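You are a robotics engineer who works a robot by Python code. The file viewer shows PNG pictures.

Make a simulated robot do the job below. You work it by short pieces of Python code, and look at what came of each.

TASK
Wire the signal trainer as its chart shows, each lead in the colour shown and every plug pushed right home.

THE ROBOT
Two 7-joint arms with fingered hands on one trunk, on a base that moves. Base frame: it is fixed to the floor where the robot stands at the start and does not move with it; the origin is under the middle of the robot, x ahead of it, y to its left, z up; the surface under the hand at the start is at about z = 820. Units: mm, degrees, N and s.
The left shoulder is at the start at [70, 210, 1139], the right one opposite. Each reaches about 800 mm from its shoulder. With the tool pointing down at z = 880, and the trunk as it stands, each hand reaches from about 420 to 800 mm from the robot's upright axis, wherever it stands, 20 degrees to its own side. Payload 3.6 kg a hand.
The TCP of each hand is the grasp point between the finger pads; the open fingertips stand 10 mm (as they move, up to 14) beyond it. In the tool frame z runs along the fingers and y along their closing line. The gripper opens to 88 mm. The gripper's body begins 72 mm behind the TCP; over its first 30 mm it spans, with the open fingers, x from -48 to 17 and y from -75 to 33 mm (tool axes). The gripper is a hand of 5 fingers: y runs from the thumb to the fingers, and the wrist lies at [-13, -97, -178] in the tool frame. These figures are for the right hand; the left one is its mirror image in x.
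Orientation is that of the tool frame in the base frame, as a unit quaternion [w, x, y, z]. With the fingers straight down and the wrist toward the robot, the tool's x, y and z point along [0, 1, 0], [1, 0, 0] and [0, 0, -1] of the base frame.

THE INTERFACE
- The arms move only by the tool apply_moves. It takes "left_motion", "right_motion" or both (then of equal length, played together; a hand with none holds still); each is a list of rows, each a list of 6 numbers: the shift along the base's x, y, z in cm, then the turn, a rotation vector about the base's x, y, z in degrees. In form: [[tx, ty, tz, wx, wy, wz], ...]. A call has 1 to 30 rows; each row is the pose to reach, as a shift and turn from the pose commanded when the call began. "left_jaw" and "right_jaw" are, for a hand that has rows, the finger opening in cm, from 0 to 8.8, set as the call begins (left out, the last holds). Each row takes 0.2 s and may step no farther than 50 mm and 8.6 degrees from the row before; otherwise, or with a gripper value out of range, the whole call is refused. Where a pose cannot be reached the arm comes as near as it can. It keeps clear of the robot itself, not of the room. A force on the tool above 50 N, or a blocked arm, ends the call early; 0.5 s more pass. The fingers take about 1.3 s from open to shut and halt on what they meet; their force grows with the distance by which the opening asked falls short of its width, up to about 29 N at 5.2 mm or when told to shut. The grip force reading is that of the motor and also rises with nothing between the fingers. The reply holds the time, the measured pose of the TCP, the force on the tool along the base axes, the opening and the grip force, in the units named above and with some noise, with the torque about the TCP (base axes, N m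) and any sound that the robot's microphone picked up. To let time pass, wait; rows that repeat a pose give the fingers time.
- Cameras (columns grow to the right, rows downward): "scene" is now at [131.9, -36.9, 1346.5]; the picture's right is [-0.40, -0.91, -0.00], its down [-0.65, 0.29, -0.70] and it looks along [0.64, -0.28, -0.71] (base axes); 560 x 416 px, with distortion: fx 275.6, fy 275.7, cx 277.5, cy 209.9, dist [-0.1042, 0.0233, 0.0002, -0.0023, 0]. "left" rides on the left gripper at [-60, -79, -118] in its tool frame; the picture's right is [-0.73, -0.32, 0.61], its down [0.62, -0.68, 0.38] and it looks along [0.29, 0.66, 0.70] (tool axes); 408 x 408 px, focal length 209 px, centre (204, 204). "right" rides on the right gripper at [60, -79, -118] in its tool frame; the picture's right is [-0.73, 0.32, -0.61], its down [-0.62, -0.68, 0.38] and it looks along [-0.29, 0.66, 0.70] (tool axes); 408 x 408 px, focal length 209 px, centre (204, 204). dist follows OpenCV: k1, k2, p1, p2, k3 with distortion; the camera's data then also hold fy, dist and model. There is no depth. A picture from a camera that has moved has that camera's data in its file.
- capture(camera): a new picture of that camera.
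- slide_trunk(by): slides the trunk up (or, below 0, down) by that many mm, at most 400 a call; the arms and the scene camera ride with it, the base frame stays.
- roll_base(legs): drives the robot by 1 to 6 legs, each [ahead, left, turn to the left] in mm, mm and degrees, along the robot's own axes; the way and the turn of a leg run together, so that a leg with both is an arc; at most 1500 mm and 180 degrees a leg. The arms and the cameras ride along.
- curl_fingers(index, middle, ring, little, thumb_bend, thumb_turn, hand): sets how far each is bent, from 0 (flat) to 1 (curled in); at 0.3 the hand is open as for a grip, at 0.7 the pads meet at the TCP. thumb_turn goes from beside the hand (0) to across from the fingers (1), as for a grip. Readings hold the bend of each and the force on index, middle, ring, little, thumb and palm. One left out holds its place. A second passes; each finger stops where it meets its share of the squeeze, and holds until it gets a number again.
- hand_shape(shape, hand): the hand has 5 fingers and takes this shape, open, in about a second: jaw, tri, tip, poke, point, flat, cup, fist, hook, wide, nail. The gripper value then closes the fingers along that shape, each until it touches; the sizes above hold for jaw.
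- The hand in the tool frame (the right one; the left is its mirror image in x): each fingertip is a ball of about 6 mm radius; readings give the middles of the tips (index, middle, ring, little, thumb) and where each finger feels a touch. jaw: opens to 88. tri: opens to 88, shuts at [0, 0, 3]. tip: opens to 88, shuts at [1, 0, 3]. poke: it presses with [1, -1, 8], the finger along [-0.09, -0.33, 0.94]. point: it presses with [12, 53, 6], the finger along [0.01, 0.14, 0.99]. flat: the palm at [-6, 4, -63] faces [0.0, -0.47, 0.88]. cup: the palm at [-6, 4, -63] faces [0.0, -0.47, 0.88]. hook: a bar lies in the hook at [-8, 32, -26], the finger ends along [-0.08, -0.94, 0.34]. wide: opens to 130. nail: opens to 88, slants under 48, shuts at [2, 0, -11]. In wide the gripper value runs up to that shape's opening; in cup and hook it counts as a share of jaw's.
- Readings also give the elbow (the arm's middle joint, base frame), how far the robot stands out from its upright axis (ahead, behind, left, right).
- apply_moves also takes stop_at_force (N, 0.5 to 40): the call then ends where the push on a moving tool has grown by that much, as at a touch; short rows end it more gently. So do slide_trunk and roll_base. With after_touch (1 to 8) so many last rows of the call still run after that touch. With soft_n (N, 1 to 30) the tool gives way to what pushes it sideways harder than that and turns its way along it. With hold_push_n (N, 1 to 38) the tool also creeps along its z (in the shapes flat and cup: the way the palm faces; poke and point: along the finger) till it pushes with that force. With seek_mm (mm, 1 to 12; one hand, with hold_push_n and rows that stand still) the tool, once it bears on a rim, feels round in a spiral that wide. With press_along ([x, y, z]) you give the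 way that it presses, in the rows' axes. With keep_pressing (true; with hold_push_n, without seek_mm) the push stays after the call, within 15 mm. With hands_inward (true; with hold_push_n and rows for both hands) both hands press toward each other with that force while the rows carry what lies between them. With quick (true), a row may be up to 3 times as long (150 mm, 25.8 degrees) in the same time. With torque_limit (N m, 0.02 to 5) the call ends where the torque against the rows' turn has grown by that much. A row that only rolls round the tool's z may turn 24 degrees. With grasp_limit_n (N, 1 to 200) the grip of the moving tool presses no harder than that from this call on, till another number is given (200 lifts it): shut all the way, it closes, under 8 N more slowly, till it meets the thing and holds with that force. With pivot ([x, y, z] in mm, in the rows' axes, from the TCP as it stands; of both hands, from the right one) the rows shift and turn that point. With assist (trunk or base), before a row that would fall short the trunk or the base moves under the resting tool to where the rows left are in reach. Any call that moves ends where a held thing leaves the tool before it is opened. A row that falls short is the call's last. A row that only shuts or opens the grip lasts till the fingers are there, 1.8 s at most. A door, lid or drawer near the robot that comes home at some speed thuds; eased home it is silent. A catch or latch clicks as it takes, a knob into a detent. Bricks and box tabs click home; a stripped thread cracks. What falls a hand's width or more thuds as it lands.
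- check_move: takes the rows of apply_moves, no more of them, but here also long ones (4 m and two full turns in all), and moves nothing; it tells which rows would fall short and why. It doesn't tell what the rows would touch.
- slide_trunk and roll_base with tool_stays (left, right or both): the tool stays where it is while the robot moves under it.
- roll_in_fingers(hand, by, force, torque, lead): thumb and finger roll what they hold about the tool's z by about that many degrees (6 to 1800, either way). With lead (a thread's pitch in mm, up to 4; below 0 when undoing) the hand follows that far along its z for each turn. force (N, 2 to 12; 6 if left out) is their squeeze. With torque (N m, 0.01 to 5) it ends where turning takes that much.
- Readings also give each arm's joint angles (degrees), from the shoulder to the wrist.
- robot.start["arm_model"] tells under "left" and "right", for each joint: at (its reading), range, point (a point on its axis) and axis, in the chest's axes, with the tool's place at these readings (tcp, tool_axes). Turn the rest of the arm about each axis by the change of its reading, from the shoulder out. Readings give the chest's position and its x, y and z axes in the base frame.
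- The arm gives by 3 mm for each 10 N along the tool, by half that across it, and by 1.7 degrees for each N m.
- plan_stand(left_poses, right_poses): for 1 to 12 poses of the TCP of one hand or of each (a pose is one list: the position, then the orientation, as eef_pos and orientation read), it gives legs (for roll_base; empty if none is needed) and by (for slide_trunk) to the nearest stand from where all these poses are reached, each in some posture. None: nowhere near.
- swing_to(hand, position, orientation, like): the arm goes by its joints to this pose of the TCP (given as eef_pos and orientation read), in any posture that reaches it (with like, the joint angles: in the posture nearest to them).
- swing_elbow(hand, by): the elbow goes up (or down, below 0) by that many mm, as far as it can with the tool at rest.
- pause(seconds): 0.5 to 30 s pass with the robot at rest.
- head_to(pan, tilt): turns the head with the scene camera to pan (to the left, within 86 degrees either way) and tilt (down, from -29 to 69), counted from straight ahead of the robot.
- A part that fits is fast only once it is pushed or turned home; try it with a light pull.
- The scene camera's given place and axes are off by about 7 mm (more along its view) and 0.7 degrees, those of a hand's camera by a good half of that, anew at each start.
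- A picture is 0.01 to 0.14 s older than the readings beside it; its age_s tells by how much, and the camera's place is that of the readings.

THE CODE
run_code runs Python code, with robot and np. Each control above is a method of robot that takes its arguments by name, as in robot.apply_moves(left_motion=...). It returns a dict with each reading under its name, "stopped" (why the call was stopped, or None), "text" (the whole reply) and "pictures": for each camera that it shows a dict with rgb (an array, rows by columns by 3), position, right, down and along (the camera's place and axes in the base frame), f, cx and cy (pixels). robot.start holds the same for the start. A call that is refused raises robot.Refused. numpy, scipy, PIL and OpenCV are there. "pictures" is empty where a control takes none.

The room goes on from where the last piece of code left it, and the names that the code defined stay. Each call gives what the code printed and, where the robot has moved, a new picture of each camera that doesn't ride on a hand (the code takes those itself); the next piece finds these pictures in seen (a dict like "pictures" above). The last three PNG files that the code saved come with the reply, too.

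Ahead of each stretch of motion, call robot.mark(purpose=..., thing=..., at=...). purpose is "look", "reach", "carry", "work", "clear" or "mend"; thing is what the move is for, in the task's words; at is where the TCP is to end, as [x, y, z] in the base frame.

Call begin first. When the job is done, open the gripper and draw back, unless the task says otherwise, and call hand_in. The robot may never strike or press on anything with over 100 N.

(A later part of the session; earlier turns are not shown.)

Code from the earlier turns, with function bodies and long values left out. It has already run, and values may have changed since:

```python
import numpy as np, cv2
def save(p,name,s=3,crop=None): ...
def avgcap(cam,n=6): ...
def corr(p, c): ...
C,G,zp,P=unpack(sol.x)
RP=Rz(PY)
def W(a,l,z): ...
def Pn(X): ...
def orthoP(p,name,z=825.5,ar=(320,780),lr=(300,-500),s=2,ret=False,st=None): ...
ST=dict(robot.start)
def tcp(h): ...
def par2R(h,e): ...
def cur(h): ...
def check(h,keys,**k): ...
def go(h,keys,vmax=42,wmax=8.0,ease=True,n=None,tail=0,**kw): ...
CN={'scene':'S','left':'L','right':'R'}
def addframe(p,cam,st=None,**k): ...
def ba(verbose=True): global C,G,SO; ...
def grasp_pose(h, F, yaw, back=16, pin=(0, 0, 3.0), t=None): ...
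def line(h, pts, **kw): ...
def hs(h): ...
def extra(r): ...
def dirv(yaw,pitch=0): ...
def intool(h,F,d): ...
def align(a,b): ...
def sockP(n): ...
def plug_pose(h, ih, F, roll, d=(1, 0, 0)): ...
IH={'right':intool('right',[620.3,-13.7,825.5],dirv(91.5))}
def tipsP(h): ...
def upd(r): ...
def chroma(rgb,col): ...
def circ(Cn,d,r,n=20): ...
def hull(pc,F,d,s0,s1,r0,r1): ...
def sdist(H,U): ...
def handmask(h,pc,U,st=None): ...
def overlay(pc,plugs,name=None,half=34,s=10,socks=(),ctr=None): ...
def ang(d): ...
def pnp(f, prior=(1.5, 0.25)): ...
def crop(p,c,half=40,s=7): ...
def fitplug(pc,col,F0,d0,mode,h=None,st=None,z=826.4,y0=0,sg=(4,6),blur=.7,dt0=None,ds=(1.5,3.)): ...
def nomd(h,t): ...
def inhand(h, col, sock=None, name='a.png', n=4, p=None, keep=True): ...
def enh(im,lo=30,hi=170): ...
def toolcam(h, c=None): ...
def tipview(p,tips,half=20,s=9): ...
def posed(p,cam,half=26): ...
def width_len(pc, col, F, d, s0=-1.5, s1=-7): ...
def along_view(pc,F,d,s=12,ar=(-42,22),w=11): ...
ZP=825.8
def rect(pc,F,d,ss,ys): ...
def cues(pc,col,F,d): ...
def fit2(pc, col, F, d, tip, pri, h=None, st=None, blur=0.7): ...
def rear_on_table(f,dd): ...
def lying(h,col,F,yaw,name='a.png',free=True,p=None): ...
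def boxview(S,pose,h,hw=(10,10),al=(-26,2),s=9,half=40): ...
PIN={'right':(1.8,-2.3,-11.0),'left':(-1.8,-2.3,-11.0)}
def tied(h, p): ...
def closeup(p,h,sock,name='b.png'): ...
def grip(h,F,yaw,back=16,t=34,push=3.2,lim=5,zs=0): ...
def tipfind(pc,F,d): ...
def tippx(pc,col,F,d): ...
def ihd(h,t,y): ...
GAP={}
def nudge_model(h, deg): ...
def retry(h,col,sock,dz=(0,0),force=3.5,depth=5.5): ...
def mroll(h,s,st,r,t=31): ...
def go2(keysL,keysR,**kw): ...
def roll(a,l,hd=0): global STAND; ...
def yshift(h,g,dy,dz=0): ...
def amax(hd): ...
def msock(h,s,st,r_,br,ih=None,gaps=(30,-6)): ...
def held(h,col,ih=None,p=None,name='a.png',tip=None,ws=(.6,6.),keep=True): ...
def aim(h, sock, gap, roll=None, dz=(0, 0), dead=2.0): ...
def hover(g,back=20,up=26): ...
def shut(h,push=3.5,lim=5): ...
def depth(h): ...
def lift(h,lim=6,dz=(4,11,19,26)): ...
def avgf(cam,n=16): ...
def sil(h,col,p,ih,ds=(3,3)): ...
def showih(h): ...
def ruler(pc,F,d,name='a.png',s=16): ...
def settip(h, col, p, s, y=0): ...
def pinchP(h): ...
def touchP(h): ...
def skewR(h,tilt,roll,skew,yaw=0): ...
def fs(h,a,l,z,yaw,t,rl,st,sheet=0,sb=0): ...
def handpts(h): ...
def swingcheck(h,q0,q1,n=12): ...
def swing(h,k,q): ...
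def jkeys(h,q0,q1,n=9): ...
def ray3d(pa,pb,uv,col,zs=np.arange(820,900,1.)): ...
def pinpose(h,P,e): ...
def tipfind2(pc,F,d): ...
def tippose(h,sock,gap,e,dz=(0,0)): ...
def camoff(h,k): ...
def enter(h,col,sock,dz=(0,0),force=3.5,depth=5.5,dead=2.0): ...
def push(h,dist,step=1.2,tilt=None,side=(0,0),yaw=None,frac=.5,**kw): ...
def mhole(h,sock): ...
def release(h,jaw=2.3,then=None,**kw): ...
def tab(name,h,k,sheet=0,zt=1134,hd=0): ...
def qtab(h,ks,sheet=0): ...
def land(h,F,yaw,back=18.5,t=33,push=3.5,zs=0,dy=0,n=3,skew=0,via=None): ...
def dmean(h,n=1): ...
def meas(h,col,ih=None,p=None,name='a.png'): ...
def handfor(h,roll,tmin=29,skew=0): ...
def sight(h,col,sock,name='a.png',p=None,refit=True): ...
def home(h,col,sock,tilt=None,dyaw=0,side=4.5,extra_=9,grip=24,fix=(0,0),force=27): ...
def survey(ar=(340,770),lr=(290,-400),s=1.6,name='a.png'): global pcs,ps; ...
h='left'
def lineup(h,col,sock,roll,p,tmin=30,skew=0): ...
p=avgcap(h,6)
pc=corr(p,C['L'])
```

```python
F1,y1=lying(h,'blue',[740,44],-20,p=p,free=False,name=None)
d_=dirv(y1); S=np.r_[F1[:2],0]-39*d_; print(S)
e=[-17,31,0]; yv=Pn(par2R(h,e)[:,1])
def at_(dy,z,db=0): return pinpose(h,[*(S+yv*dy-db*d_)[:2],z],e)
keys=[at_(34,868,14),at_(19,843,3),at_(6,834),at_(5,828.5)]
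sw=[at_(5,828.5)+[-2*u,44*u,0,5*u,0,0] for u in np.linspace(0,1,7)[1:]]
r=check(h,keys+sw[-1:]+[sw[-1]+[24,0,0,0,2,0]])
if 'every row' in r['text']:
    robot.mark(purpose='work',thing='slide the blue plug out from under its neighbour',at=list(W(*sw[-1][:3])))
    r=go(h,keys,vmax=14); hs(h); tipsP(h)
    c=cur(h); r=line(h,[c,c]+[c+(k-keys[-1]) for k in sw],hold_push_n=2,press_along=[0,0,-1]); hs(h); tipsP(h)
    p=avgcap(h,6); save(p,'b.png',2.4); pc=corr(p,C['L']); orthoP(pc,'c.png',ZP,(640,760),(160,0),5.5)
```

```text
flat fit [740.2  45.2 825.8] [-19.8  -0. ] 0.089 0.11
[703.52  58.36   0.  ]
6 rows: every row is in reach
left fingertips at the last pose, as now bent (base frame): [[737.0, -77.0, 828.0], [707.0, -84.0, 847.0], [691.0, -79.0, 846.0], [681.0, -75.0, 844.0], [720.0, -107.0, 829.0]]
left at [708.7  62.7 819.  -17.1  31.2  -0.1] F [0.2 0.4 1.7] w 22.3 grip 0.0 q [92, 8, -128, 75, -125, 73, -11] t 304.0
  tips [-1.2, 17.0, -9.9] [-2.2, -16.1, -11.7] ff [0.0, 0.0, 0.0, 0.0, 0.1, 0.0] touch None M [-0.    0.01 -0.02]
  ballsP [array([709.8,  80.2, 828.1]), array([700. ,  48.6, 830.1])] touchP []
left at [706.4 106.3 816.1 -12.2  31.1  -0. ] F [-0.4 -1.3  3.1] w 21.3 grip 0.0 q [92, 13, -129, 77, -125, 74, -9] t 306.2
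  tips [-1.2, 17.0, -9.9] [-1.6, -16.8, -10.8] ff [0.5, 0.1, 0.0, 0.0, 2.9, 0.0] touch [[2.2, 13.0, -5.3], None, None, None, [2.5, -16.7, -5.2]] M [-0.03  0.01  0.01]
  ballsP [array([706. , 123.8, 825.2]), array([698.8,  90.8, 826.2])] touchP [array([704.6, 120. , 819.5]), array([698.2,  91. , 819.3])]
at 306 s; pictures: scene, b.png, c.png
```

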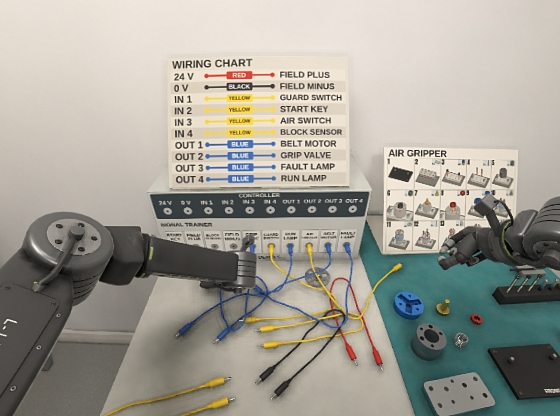

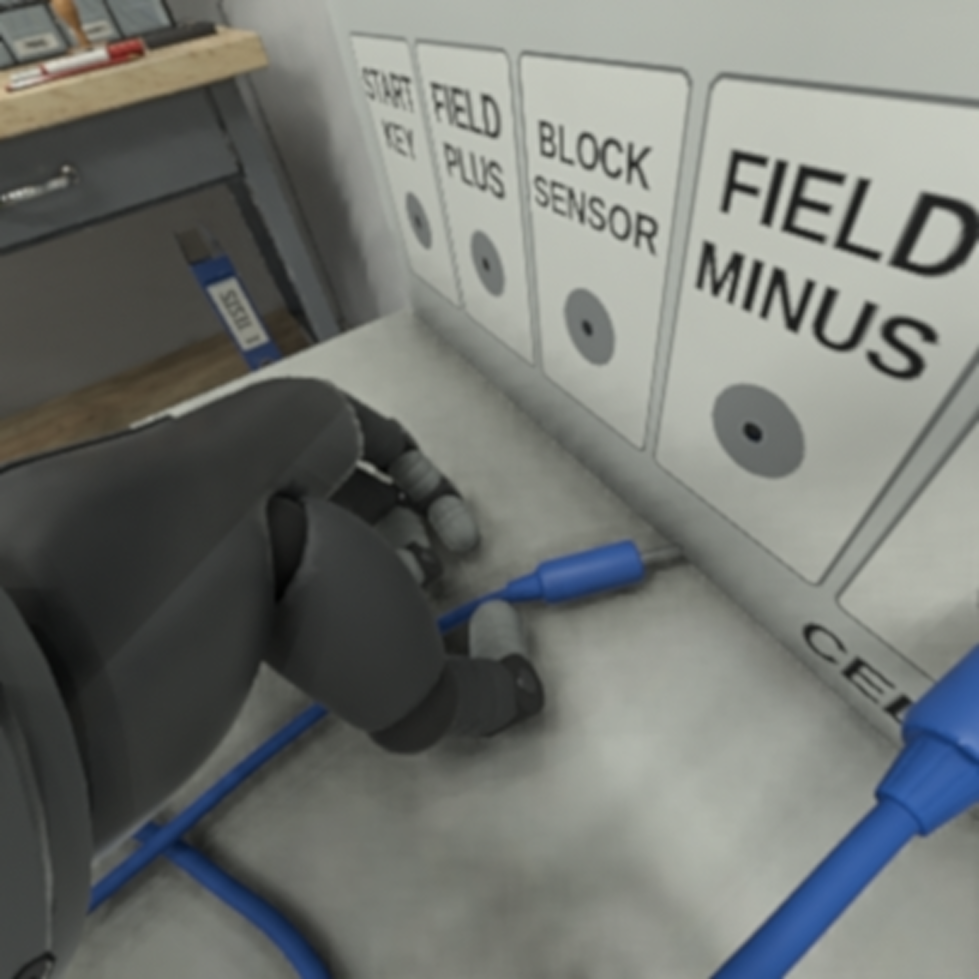

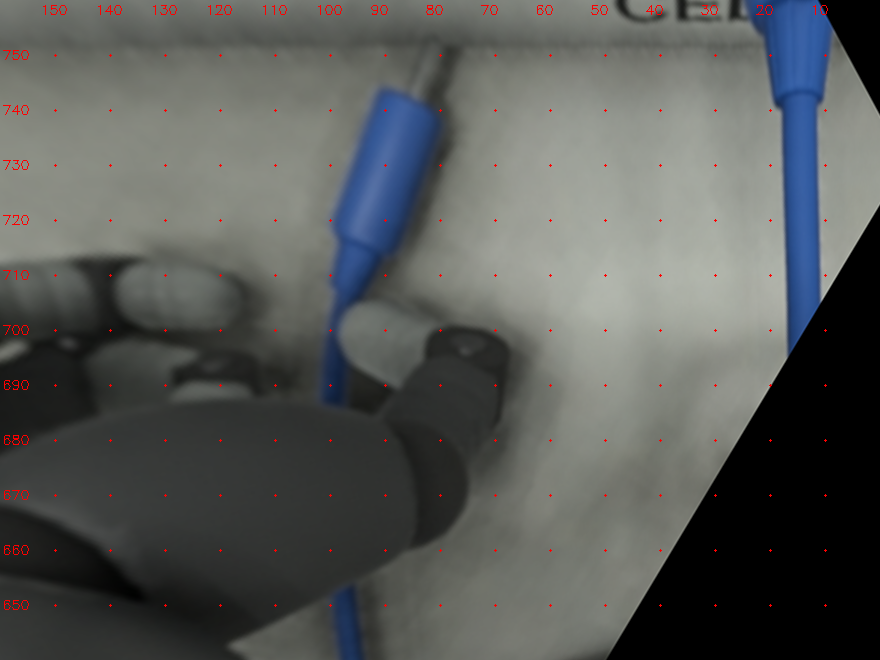

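```python
F1,y1=lying(h,'blue',[740,85],-20,p=p,free=False,name=None)
def onpose(h,F,yaw,back=18.5,t=33,dy=0,z=828.0,hy=None):
    hy=yaw if hy is None else hy
    T=np.array(ST[h+'_fingertips']); R=RP.T@par2R(h,[hy,t,0]); dh=(R@(T[4]-T[0]))[2]; rl=float(np.clip(-np.degrees((dh-.8)/np.linalg.norm(T[4]-T[0])),-4,4))
    pin=(T[0]+T[4])/2; pin[1]=pin[1]-1.8-dy; R=RP.T@par2R(h,[hy,t,rl])
    return np.r_[np.array([F[0],F[1],z])-back*dirv(yaw)-R@pin,hy,t,rl]
g=onpose(h,F1,y1,hy=-19,z=828.3); c=cur(h); print(g.round(1),'camera off',camoff(h,g))
robot.mark(purpose='reach',thing='blue plug for OUT 2',at=list(W(*g[:3])))
r=go(h,[c+(g-c)*np.array([.35,.6,1,.5,.5,.5])+[0,0,.8,0,0,0],g],vmax=8); hs(h); tipsP(h)
p=avgcap(h,4); F2,y2=lying(h,'blue',F1,y1,p=p,free=False); print((pinchP(h)-F2)@dirv(y2),(pinchP(h)-F2)@dirv(y2+90))
```

```text
flat fit [740.5  85.3 825.8] [-19.4  -0. ] 0.083 0.10
[727.8  91.7 818.9 -19.   33.   -0.3] camera off 65.13174465469922
left at [727.7  91.9 817.5 -18.7  32.7  -0.3] F [-0.6  0.3  0.4] w 20.8 grip 0.0 q [90, 13, -126, 74, -131, 70, -14] t 307.7
  tips [-1.2, 17.0, -9.9] [-1.6, -16.8, -10.8] ff [0.0, 0.0, 0.1, 0.1, 0.0, 0.0] touch None M [-0.01 -0.   -0.03]
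  ballsP [array([729. , 109.4, 826.6]), array([718. ,  77.4, 827.4])] touchP []
flat fit [739.8  86.1 825.8] [-12.7  -0. ] 0.073 0.08
-17.534808863131637 3.523575344590148
at 308 s; pictures: scene, a.png
```

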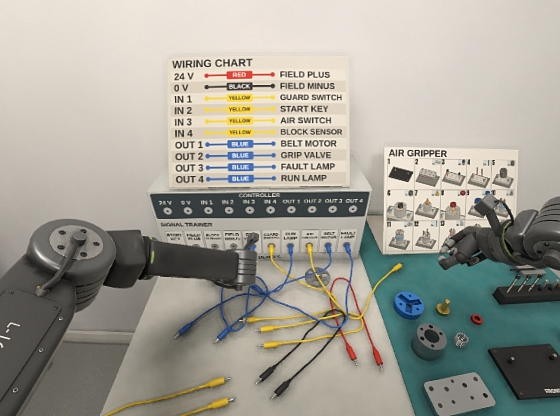

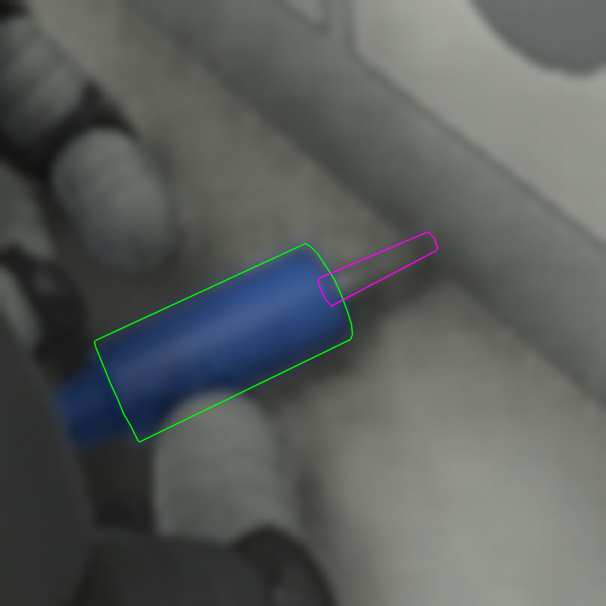

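```python
g=onpose(h,F2,y2,hy=-13.5,z=827.0); c=cur(h)
r=line(h,[(c+g)/2,g,g,g],hold_push_n=3.5,press_along=[0,0,-1]); hs(h); tipsP(h)
shut(h); print(depth(h))
BL=(-200,-250,-300,-350,-400,-450)
tab('H2','left',[[703,-358,z,-55,33,0] for z in(818,870)])
for s,r_ in(('U7',15),('U7',35),('U4',15),('U4',35)): tab('left '+s+' r%d'%r_,'left',[[aa,sockP(s)[1],979,0,33,r_] for aa in(695,748)])
```

```text
left at [726.8  91.4 817.1 -13.4  33.3  -0.2] F [ 0.4 -0.6  2.4] w 21.4 grip 0.0 q [89, 11, -125, 71, -129, 74, -12] t 308.9
  tips [-2.1, 16.3, -10.5] [-1.0, -17.5, -12.3] ff [1.2, 0.0, 0.1, 0.0, 1.8, 0.0] touch [[1.8, 11.4, -4.9], None, None, None, [2.0, -19.2, -5.2]] M [-0.05  0.02 -0.03]
  ballsP [array([726.6, 108.2, 827.1]), array([716.9,  75.7, 827.9])] touchP [array([725.3, 103.5, 820.2]), array([717.9,  73.8, 820.3])]
left at [725.2  90.6 815.2 -13.4  33.2  -0.1] F [-1.  -0.4  3.2] w 9.2 grip 5.3 q [89, 11, -125, 71, -129, 74, -12] t 310.2
  tips [-3.2, 8.6, -11.2] [-2.3, -13.0, -11.8] ff [3.3, 0.0, 0.1, 0.0, 6.4, 0.1] touch [[-4.6, 3.9, -10.8], None, None, None, [-0.5, -12.2, -8.9]] M [-0.03  0.03  0.  ]
  ballsP [array([723.9,  99.8, 826.3]), array([717.8,  79. , 826.3])] touchP [array([724.1,  94.9, 826.8]), array([718.1,  79.8, 822.9])]
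1.5
H2 [9, 19, 24, 22, 19, 16]
left U7 r15 [12, 12, 11, 11, 13, 13]
left U7 r35 [20, 20, 20, 21, 20, 22]
left U4 r15 [11, 13, 13, 14, 17, 18]
left U4 r35 [21, 20, 22, 22, 22, 24]
at 310 s; pictures: scene
```

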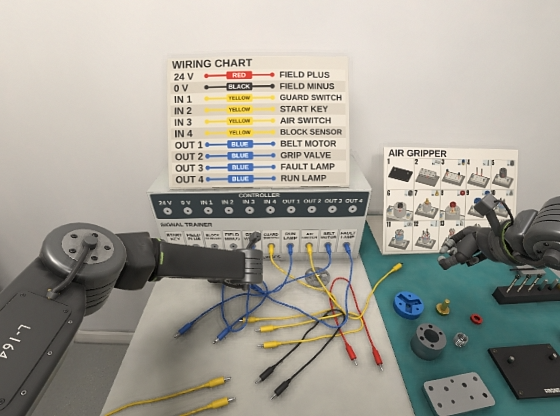

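```python
robot.mark(purpose='carry',thing='blue plug to OUT 2',at=list(W(715,-130,979)))
c=cur(h); r=line(h,[c+[-a_,0,z,0,0,0] for a_,z in((1,4),(4,11),(9,18))],grasp_limit_n=6); hs(h); print(depth(h))
T=np.array(ST[h+'_fingertips']); pm=(T[0]+T[4])/2; ih=(pm+18*ihd(h,30,-2),ihd(h,30,-2))
pre0=plug_pose(h,ih,sockP('U7')-[60,-230,0],30); print(pre0.round(1))
keys=[[690,98,880,-10,32,8],[672,100,945,-3,30,22],pre0]
r=check(h,keys+[pre0+[70,0,0,0,4,0]])
if 'every row' in r['text'] and depth(h)<1.6:
    r=go(h,keys,jaw=0,grasp_limit_n=19,vmax=32); hs(h); print(depth(h))
    r=roll(64,-260.4,0); hs(h)
    p=meas(h,'blue',ih=ih); save(p,'b.png',2.4)
```

```text
left at [718.   90.8 831.9 -13.4  33.2  -0.1] F [ 0.2 -0.2 -0.1] w 7.1 grip 2.9 q [91, 13, -125, 76, -128, 76, -11] t 311.5
  tips [-3.0, 8.1, -10.2] [-2.3, -13.0, -11.8] ff [2.6, 0.1, 0.0, 0.0, 2.5, 0.0] touch [[-2.9, 4.0, -9.8], None, None, None, [-1.7, -7.9, -11.8]] M [0.01 0.   0.01]
0.4
[678.7 100.  978.5   2.3  28.8  29.9]
8 rows: every row is in reach
left fingertips at the last pose, as now bent (base frame): [[747.0, -93.0, 984.0], [721.0, -83.0, 1011.0], [706.0, -83.0, 1010.0], [694.0, -82.0, 1009.0], [741.0, -109.0, 995.0]]
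left at [678.9  99.2 978.8   2.3  28.9  29.9] F [0.4 0.6 0.2] w 6.2 grip 8.1 q [113, 29, -119, 93, -96, 72, -7] t 313.4
  tips [-2.9, 7.1, -9.4] [-1.7, -11.5, -11.7] ff [7.5, 0.0, 0.0, 0.1, 7.3, 0.0] touch [[-3.2, 3.8, -11.4], None, None, None, [-1.8, -6.8, -12.0]] M [ 0.01 -0.01 -0.03]
-1.1
base [  64.7 -264.  1136.2] -0.5
left at [ 675.6 -137.   980.6    2.1   29.    29.7] F [-0.1  0.1  0.1] w 6.5 grip 9.1 q [113, 29, -119, 93, -96, 72, -7] t 315.8
right at [ 544.4 -567.6 1019.8   54.8   33.8   10.3] F [ 0.7  0.2 -0.1] w 23.6 grip 0.0 q [129, 85, -123, 125, -107, 59, -85] t 315.8
  tips [-2.9, 7.1, -9.4] [-1.7, -11.5, -11.7] ff [7.6, 0.0, 0.0, 0.0, 7.5, 0.0] touch [[-2.1, 3.8, -10.9], None, None, None, [-3.2, -6.7, -11.8]] M [ 0.01 -0.03  0.01]
tip reads 18.5; in tool [-22.7  -4.7  -3.5] tilt 22.7 yaw -7.3 back 21.7 axis-pinch [-0.6  0.3 -1.3] th -0.0
at 316 s; pictures: scene, a.png, b.png
```

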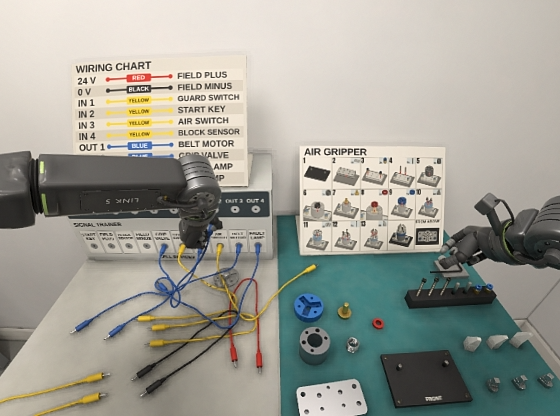

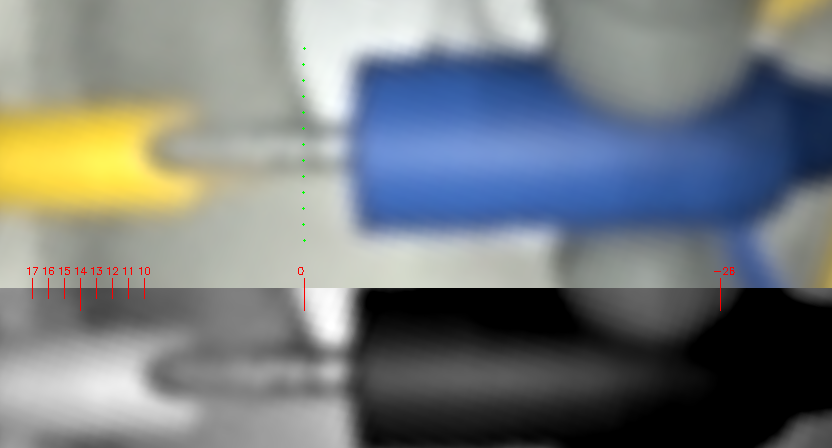

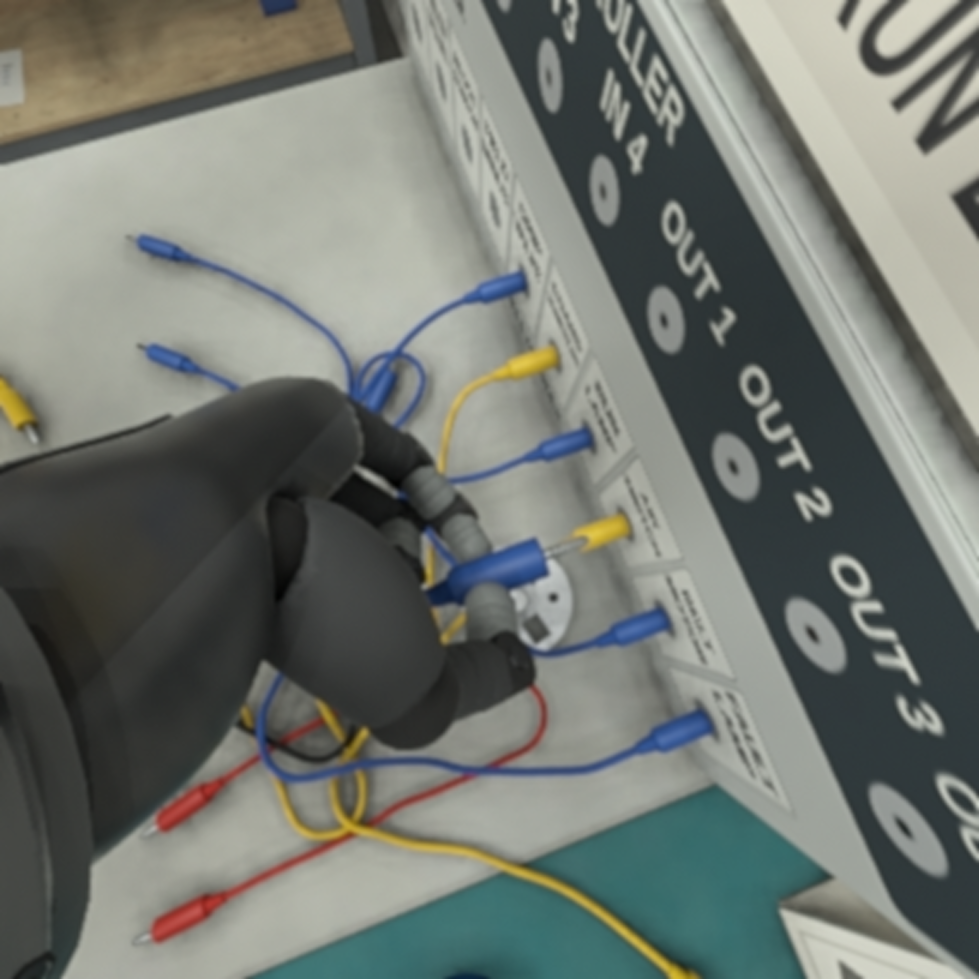

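```python
def retip(h,col,p,s,y=0,ih=None,name='a.png'):
    pc=corr(tied(h,p),C[CN[h]]); pp,R=tcp(h); F,d=pp+R@IH[h][0],R@IH[h][1]; v=F-pc['position']; n=np.cross(d,v); n/=np.linalg.norm(n); X=F+s*d+y*n
    T=np.array(ST[h+'_fingertips']); pm=(T[0]+T[4])/2
    pc,F,d=sil(h,col,p,ih or (pm+18.5*ihd(h,30,-2),ihd(h,30,-2))); v=F-pc['position']; n=np.cross(d,v); n/=np.linalg.norm(n)
    sol=np.linalg.solve(np.c_[d,n,-(X-pc['position'])],pc['position']-F); print('tip reads',sol[:2].round(1),end='; ')
    settip(h,col,p,sol[0],sol[1]); ruler(pc,pp+R@IH[h][0],R@IH[h][1],name)
retip(h,'blue',p,9.9,0.3,ih)
```

```text
tip reads [14.1  0.3]; in tool [-18.7  -2.6  -2.4] tilt 29.7 yaw -2.1 back 18.2 axis-pinch [-0.5  0.3 -0.9] th 7.2
at 316 s; pictures: a.png
```

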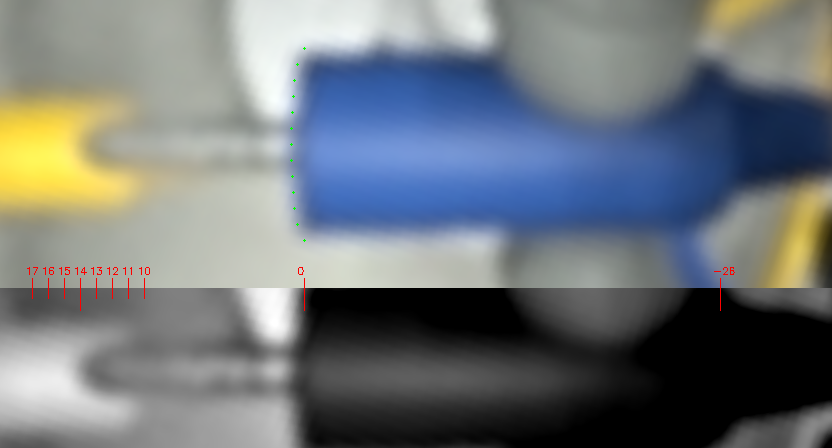

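```python
p,ih0=lineup(h,'blue','U7',30,p)
ih1=IH[h]; _=meas(h,'blue',ih=ih0,p=p,name='b.png'); save(p,'c.png',2.4)
```

```text
sockets ['U4', 'U5', 'U6', 'U7', 'U8', 'U9', 'L1', 'L2', 'L3'] off [-0.7 -0.9  1.9] dir [-0.   0.4]
   tip-socket [-48.3  -5.5   0.6]  face-socket [-62.3  -5.4   0.5] camera off panel 81
[ 715.1 -132.   979.5    2.4   30.    29.9] [0.8 1.3] camera off at 4 mm in 32
left at [ 716.7 -130.6  978.7    2.2   30.2   29.9] F [0.4 0.7 0.3] w 6.4 grip 8.3 q [110, 26, -118, 82, -96, 70, -13] t 321.1
  tips [-2.9, 7.1, -9.4] [-4.4, -12.2, -13.1] ff [6.9, 0.0, 0.0, 0.1, 6.9, 0.0] touch [[-2.2, 3.8, -10.8], None, None, None, [-3.4, -7.6, -10.9]] M [ 0.    0.   -0.04]
moved in hand [-1.6 -0.3 -2. ] 7.0 deg sockets ['U4', 'U5', 'U6', 'U7', 'U8'] off [0.8 0.5 0.6] dir [4.2 7.6]
   tip-socket [-8.8  1.7  4.4]  face-socket [-22.7   0.7   2.6] camera off panel 45
tip reads 14.1; in tool [-19.4  -2.1  -3.3] tilt 27.7 yaw 0.3 back 17.6 axis-pinch [-0.1  0.3 -0.2] th 6.9
at 321 s; pictures: scene, a.png, b.png, c.png
```

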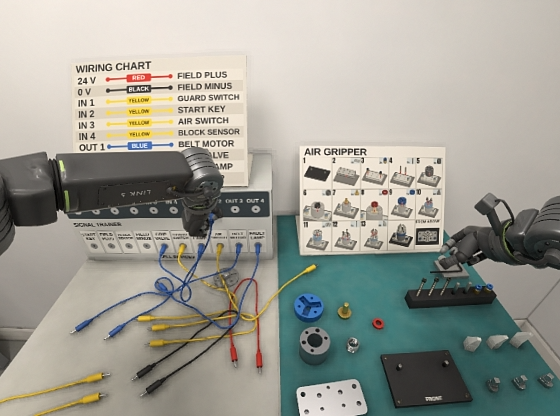

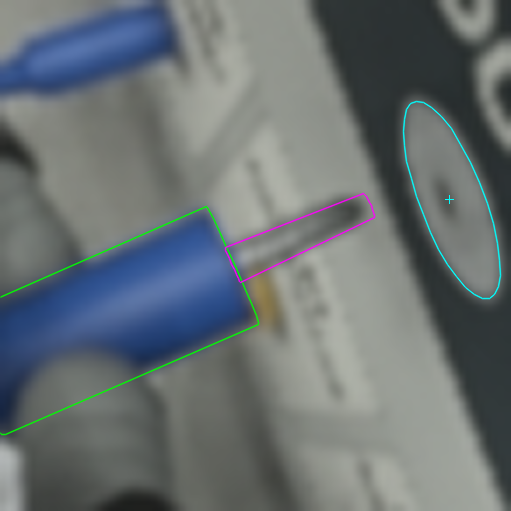

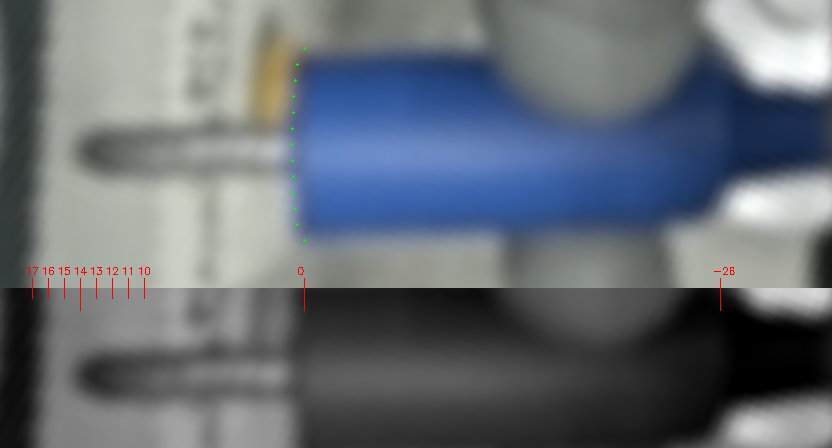

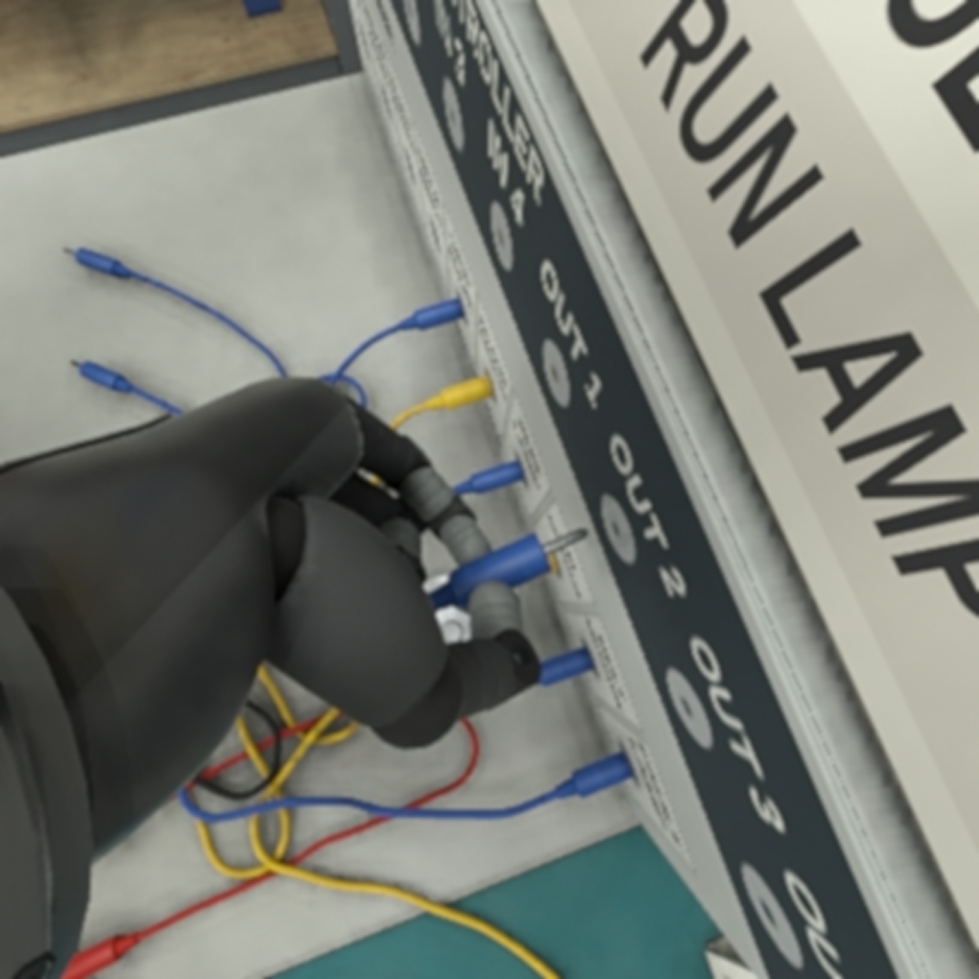

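```python
settip(h,'blue',p,14.1,0.4); _=sight(h,'blue','U7',p=p,refit=False,name=None)
p=enter(h,'blue','U7',dead=3)
```

```text
in tool [-19.5  -2.   -3.4] tilt 26.5 yaw 0.7 back 17.7 axis-pinch [-0.   0.3 -0. ] th 6.2
sockets ['U4', 'U5', 'U6', 'U7', 'U8'] off [0.8 0.5 0.6] dir [4.7 2.9]
   tip-socket [-8.9  2.   1.7]  face-socket [-22.8   0.8   1. ] camera off panel 45
STOPPED: stopped in row 11 (left hand): the force on the tool changed by as much as was asked; the commanded pose now lies on the row's line, as far along as the tool got
left at [ 729.  -132.2  977.4    1.2   28.4   29.8] F [-1.2  0.8 -0.2] w 6.1 grip 16.0 q [109, 24, -117, 76, -94, 70, -19] t 324.2
  tips [-3.3, 7.0, -11.1] [-2.8, -11.0, -12.2] ff [14.6, 0.0, 0.0, 0.1, 14.1, 0.0] touch [[-2.8, 4.2, -11.2], None, None, None, [-3.3, -7.4, -12.0]] M [-0.02 -0.04  0.  ]
  > stopped in row 11 (left hand): the force on the tool changed by as much as was asked; the commanded pose now lies on the row's line, as far along as the tool got
moved in hand [1.2 0.5 0.4] 2.6 deg sockets ['U6', 'U7', 'U8'] off [ 0.3 -0.4  1.2] dir [ 1.5 -1. ]
   tip-socket [ 3.6  0.  -2.6]  face-socket [-10.4  -0.3  -2.4] camera off panel 28
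pinch-axis [-27.8  -1.   -1.8] depth 0.0
at 324 s; pictures: scene, a.png, b.png
```

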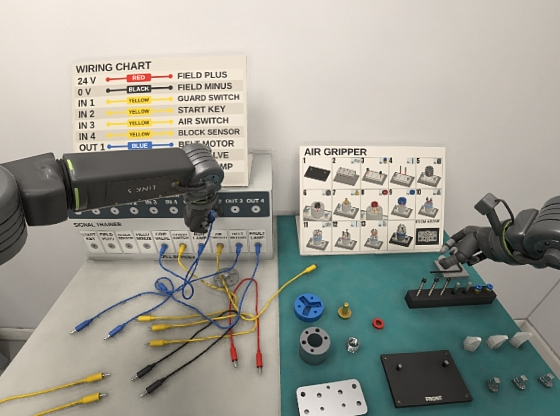

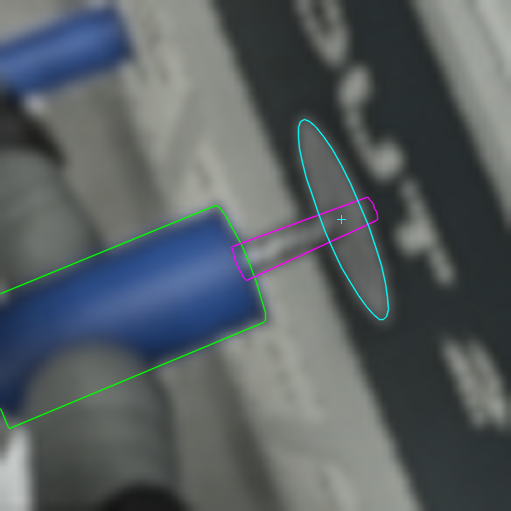

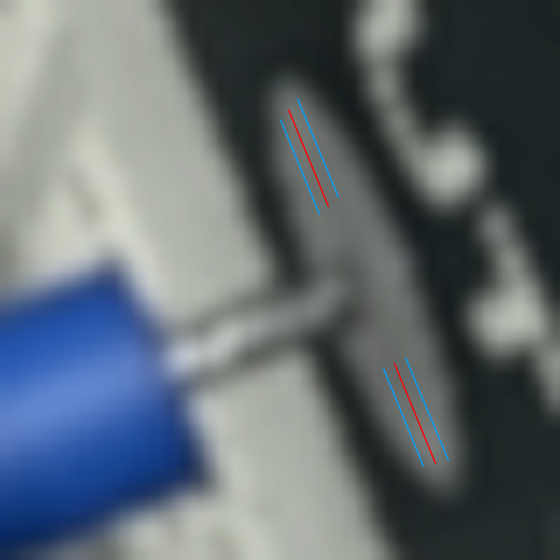

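```python
ok=home(h,'blue','U7',tilt=32,dyaw=1,fix=(0.3,1.0))
```

```text
left at [ 744.7 -131.8  980.7    2.1   31.9   29.8] F [-14.9   4.6  -2.5] w 5.5 grip 24.0 q [108, 22, -117, 73, -96, 69, -16] t 326.9
  tips [-2.4, 7.4, -10.0] [0.9, -8.1, -12.8] ff [26.9, 0.1, 0.0, 0.0, 20.6, 0.1] touch [[-2.9, 5.8, -10.2], None, None, None, [0.6, -5.9, -11.6]] M [-0.06 -0.08  0.13]
  > heard: snap
M at hole [-5. 42. 19.]
moved in hand [ 3.8  1.6 -0.5] 6.0 deg sockets ['U8'] off [ 0.3 -0.4  1.2] dir [ 1.1 -3.1]
   tip-socket [15.   1.4 -1.2]  face-socket [ 1.   1.1 -0.5] camera off panel 20
pinch-axis [-14.7  -0.2  -0.8] 0.2
at 327 s; pictures: scene, a.png, b.png
```

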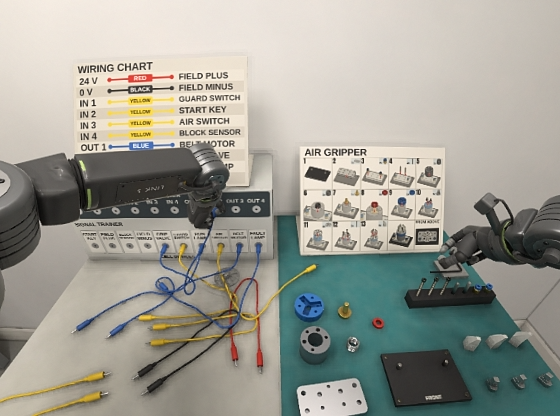

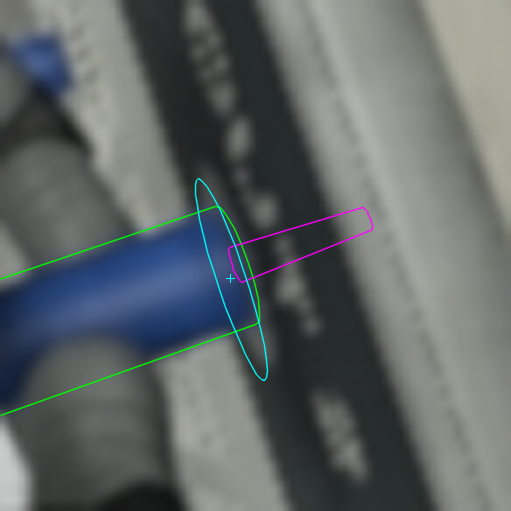

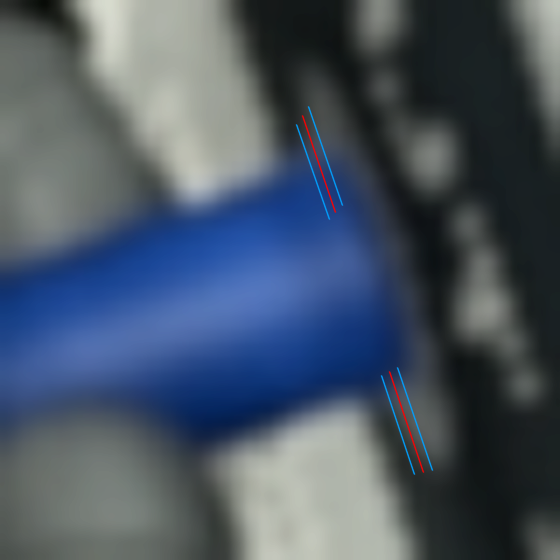

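```python
h='left'; F=np.array([722.,-380]); yaw=-52
orthoP(posed(seen['scene'],'S'),'c.png',828,(620,790),(-260,-440),4)
g=grasp_pose(h,[F[0],F[1],830.6],yaw,back=18.5,pin=PIN[h],t=33); hv=hover(g,20,42); print(g.round(1))
keys=[[670,-160,1020,-10,33,22],[660,-290,960,-42,33,8],hv]
r=check(h,keys+[g])
```

```text
[ 715.2 -367.5  820.4  -52.    33.     0. ]
12 rows: every row is in reach
left fingertips at the last pose, as now bent (base frame): [[599.0, -545.0, 831.0], [579.0, -521.0, 858.0], [572.0, -507.0, 855.0], [566.0, -498.0, 854.0], [582.0, -547.0, 832.0]]
at 327 s; pictures: scene, c.png
```

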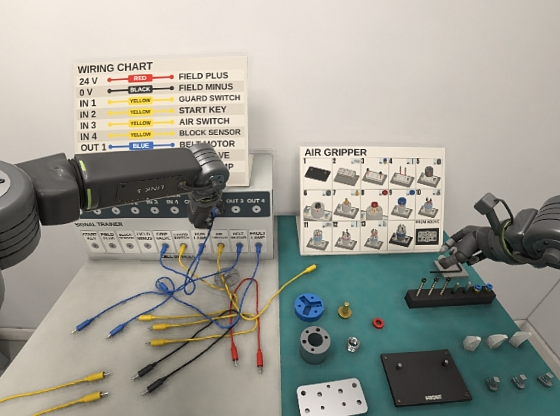

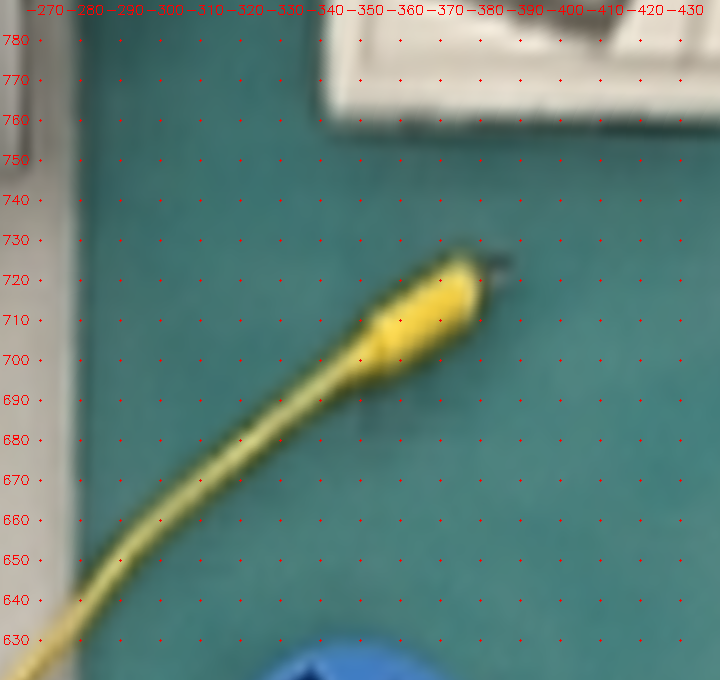

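```python
F=np.array([718.,-378]); yaw=-58
g=grasp_pose(h,[F[0],F[1],830.6],yaw,back=18.5,pin=PIN[h],t=33); hv=hover(g,22,42)
keys=[[670,-160,1020,-10,33,22],[660,-285,960,-45,33,8],hv]
r=release(h,jaw=2.1,then=keys)
robot.mark(purpose='reach',thing='yellow plug for IN 3',at=list(W(*g[:3])))
p=avgcap(h,6); addframe(p,'L',thr=.93,half=22); pc=corr(p,C['L']); save(p,'b.png',2.4)
for z in(826,828,830):
    Fc,dc,q_,e_=fitplug(pc,'yellow',W(F[0],F[1],z),RP@dirv(yaw),'table',z=z,h=h); print(z,Pn(Fc).round(1),ang(dc),round(q_,3),round(e_,2))
overlay(pc,[(Fc,dc)],'a.png',half=50,s=6)
```

```text
left at [ 741.7 -132.   979.8    2.    32.    30. ] F [-0.4  2.3  1.8] w 5.0 grip 23.7 q [108, 22, -117, 75, -96, 69, -15] t 327.8
left at [ 699.3 -345.6  861.1  -58.1   33.    -0.2] F [ 0.8 -0.8 -0.1] w 21.2 grip 0.0 q [93, 1, -121, 74, -134, 54, -35] t 332.5
826 [ 718.8 -377.1  826. ] [-56.5  -0. ] 0.099 0.06
828 [ 717.8 -377.2  828. ] [-56.5  -0. ] 0.098 -0.03
830 [ 716.7 -377.3  830. ] [-56.4  -0. ] 0.098 -0.12
at 332 s; pictures: scene, b.png, a.png
```

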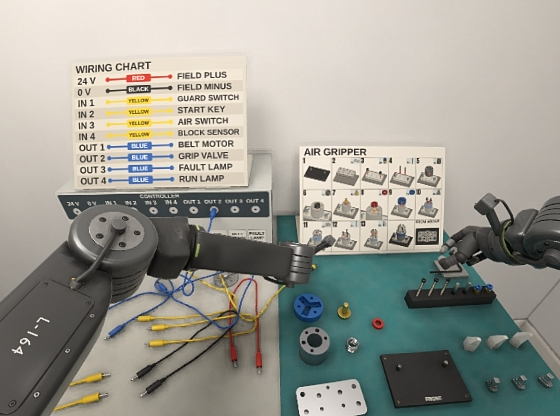

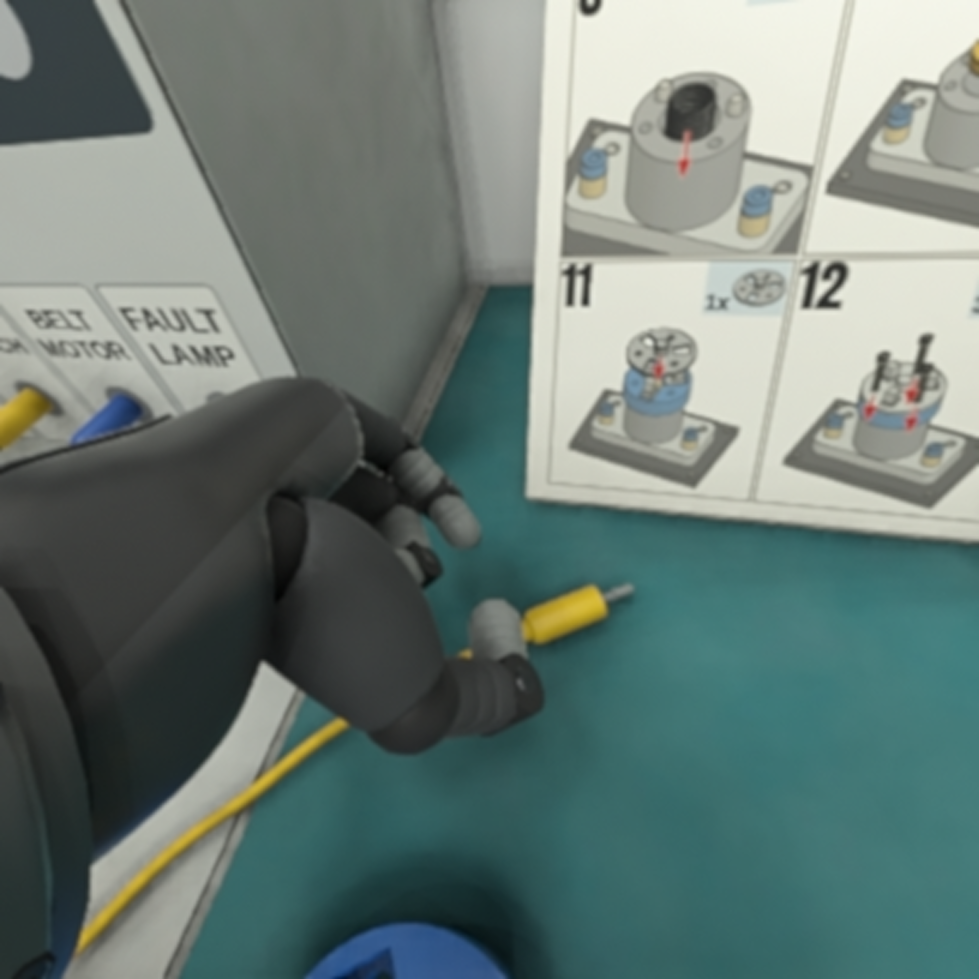

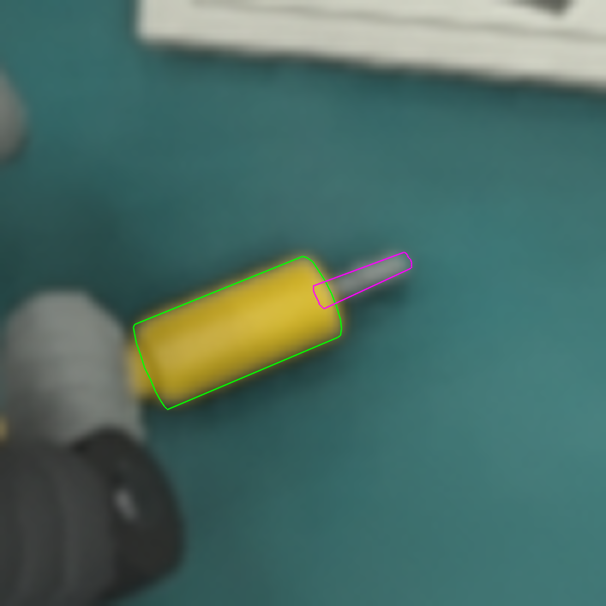

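```python
zb=land(h,[718.4,-377.1],-56.5,zs=1.5,n=4); print(zb)
f=Pn(ST[h+'_contact_force'])
if zb<831 and f[2]>1.5: shut(h); print(depth(h))
```

```text
left at [ 712.7 -366.6  819.7  -56.6   33.1   -0.7] F [ 0.6  0.6 -0.7] w 21.2 grip 0.1 q [81, -3, -113, 61, -142, 55, -40] t 334.3
left at [ 713.4 -366.4  817.1  -56.6   33.3   -0.9] F [-0.3  0.6  3.5] w 21.2 grip 0.1 q [81, -3, -113, 60, -142, 55, -40] t 335.5
  tips [-1.9, 17.7, -10.5] [-1.8, -16.4, -12.4] ff [0.7, 1.2, 0.1, 0.0, 1.7, 0.1] touch [[1.7, 13.0, -4.4], [10.2, 0.9, -20.1], None, None, [1.9, -19.5, -6.2]] M [ 0.05  0.05 -0.02]
  ballsP [array([ 725.7, -353.2,  827.2]), array([ 696.6, -371.1,  828.2])] touchP [array([ 722.1, -356.1,  820. ]), array([ 703.2, -349.7,  828.3]), array([ 694.3, -373. ,  820.9])]
828.2003669449583
left at [ 712.8 -365.4  815.4  -56.6   33.2   -0.8] F [-0.8 -0.4  1.2] w 8.3 grip 4.8 q [81, -3, -113, 60, -142, 54, -40] t 336.8
  tips [-3.5, 8.2, -11.1] [-3.4, -12.7, -11.4] ff [4.1, 0.0, 0.0, 0.0, 5.7, 0.0] touch [[-2.2, 3.7, -11.7], None, None, None, [-1.5, -9.9, -10.2]] M [-0.01  0.03  0.  ]
  ballsP [array([ 717.8, -358.4,  826.7]), array([ 700.2, -369.6,  826.6])] touchP [array([ 713.2, -359.6,  826.4]), array([ 702. , -367.3,  824.6])]
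1.1
at 337 s; pictures: scene
```

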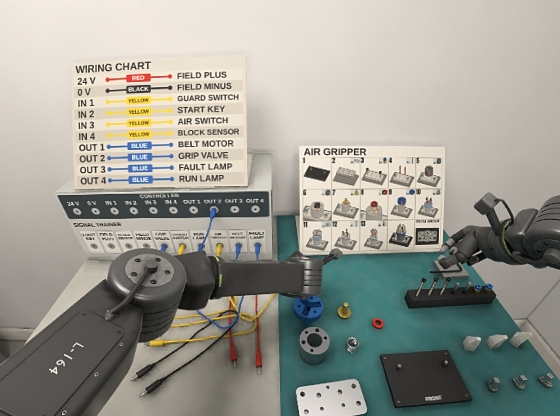

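```python
robot.mark(purpose='carry',thing='yellow plug to IN 3',at=list(W(715,20,979)))
lift(h,lim=6,dz=(4,11,18))
def ih_nom(h,back=18.5,t=30,y=-2):
    T=np.array(ST[h+'_fingertips']); pm=(T[0]+T[4])/2; return (pm+back*ihd(h,t,y),ihd(h,t,y))
ih=ih_nom(h); pre0=plug_pose(h,ih,sockP('U4')-[48,0,-2],30)
keys=[[695,-335,885,-52,33,2],[650,-255,970,-30,32,12],[620,-130,1032,-8,30,25],[650,-5,1008,0,30,30],pre0]
r=check(h,keys+[pre0+[58,0,0,0,4,0]])
if 'every row' in r['text'] and depth(h)<1.6:
    r=go(h,keys,jaw=0,grasp_limit_n=21,vmax=34); hs(h); print(depth(h))
    p=meas(h,'yellow',ih=ih); save(p,'b.png',2.4)
```

```text
left at [ 712.8 -365.2  834.5  -56.6   33.1   -0.7] F [ 0.4 -0.2 -0.3] w 6.4 grip 3.3 q [80, -1, -107, 63, -145, 58, -44] t 338.0
  tips [-2.7, 7.9, -10.3] [-2.0, -12.7, -10.9] ff [2.6, 0.0, 0.0, 0.0, 2.7, 0.1] touch [[-2.9, 3.9, -10.2], None, None, None, [-2.0, -8.3, -10.8]] M [0.   0.   0.06]
  shallow by 0.0
16 rows: every row is in reach
left fingertips at the last pose, as now bent (base frame): [[726.0, -170.0, 985.0], [700.0, -162.0, 1011.0], [684.0, -161.0, 1011.0], [674.0, -160.0, 1009.0], [721.0, -187.0, 996.0]]
left at [690.6  20.5 980.2   2.5  28.7  29.5] F [ 0.3 -1.  -0.4] w 5.2 grip 9.5 q [118, 45, -128, 90, -94, 64, -27] t 342.7
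  tips [-3.7, 6.4, -10.0] [-3.5, -11.5, -11.3] ff [8.0, 0.0, 0.1, 0.0, 8.2, 0.0] touch [[-3.7, 4.6, -9.7], None, None, None, [-3.0, -9.1, -10.7]] M [-0.02  0.    0.  ]
0.5
tip reads 20.9; in tool [-23.5  -2.9  -4.5] tilt 20.9 yaw -1.9 back 20.8 axis-pinch [-0.5  0.3 -1.3] th 1.4
at 343 s; pictures: scene, a.png, b.png
```

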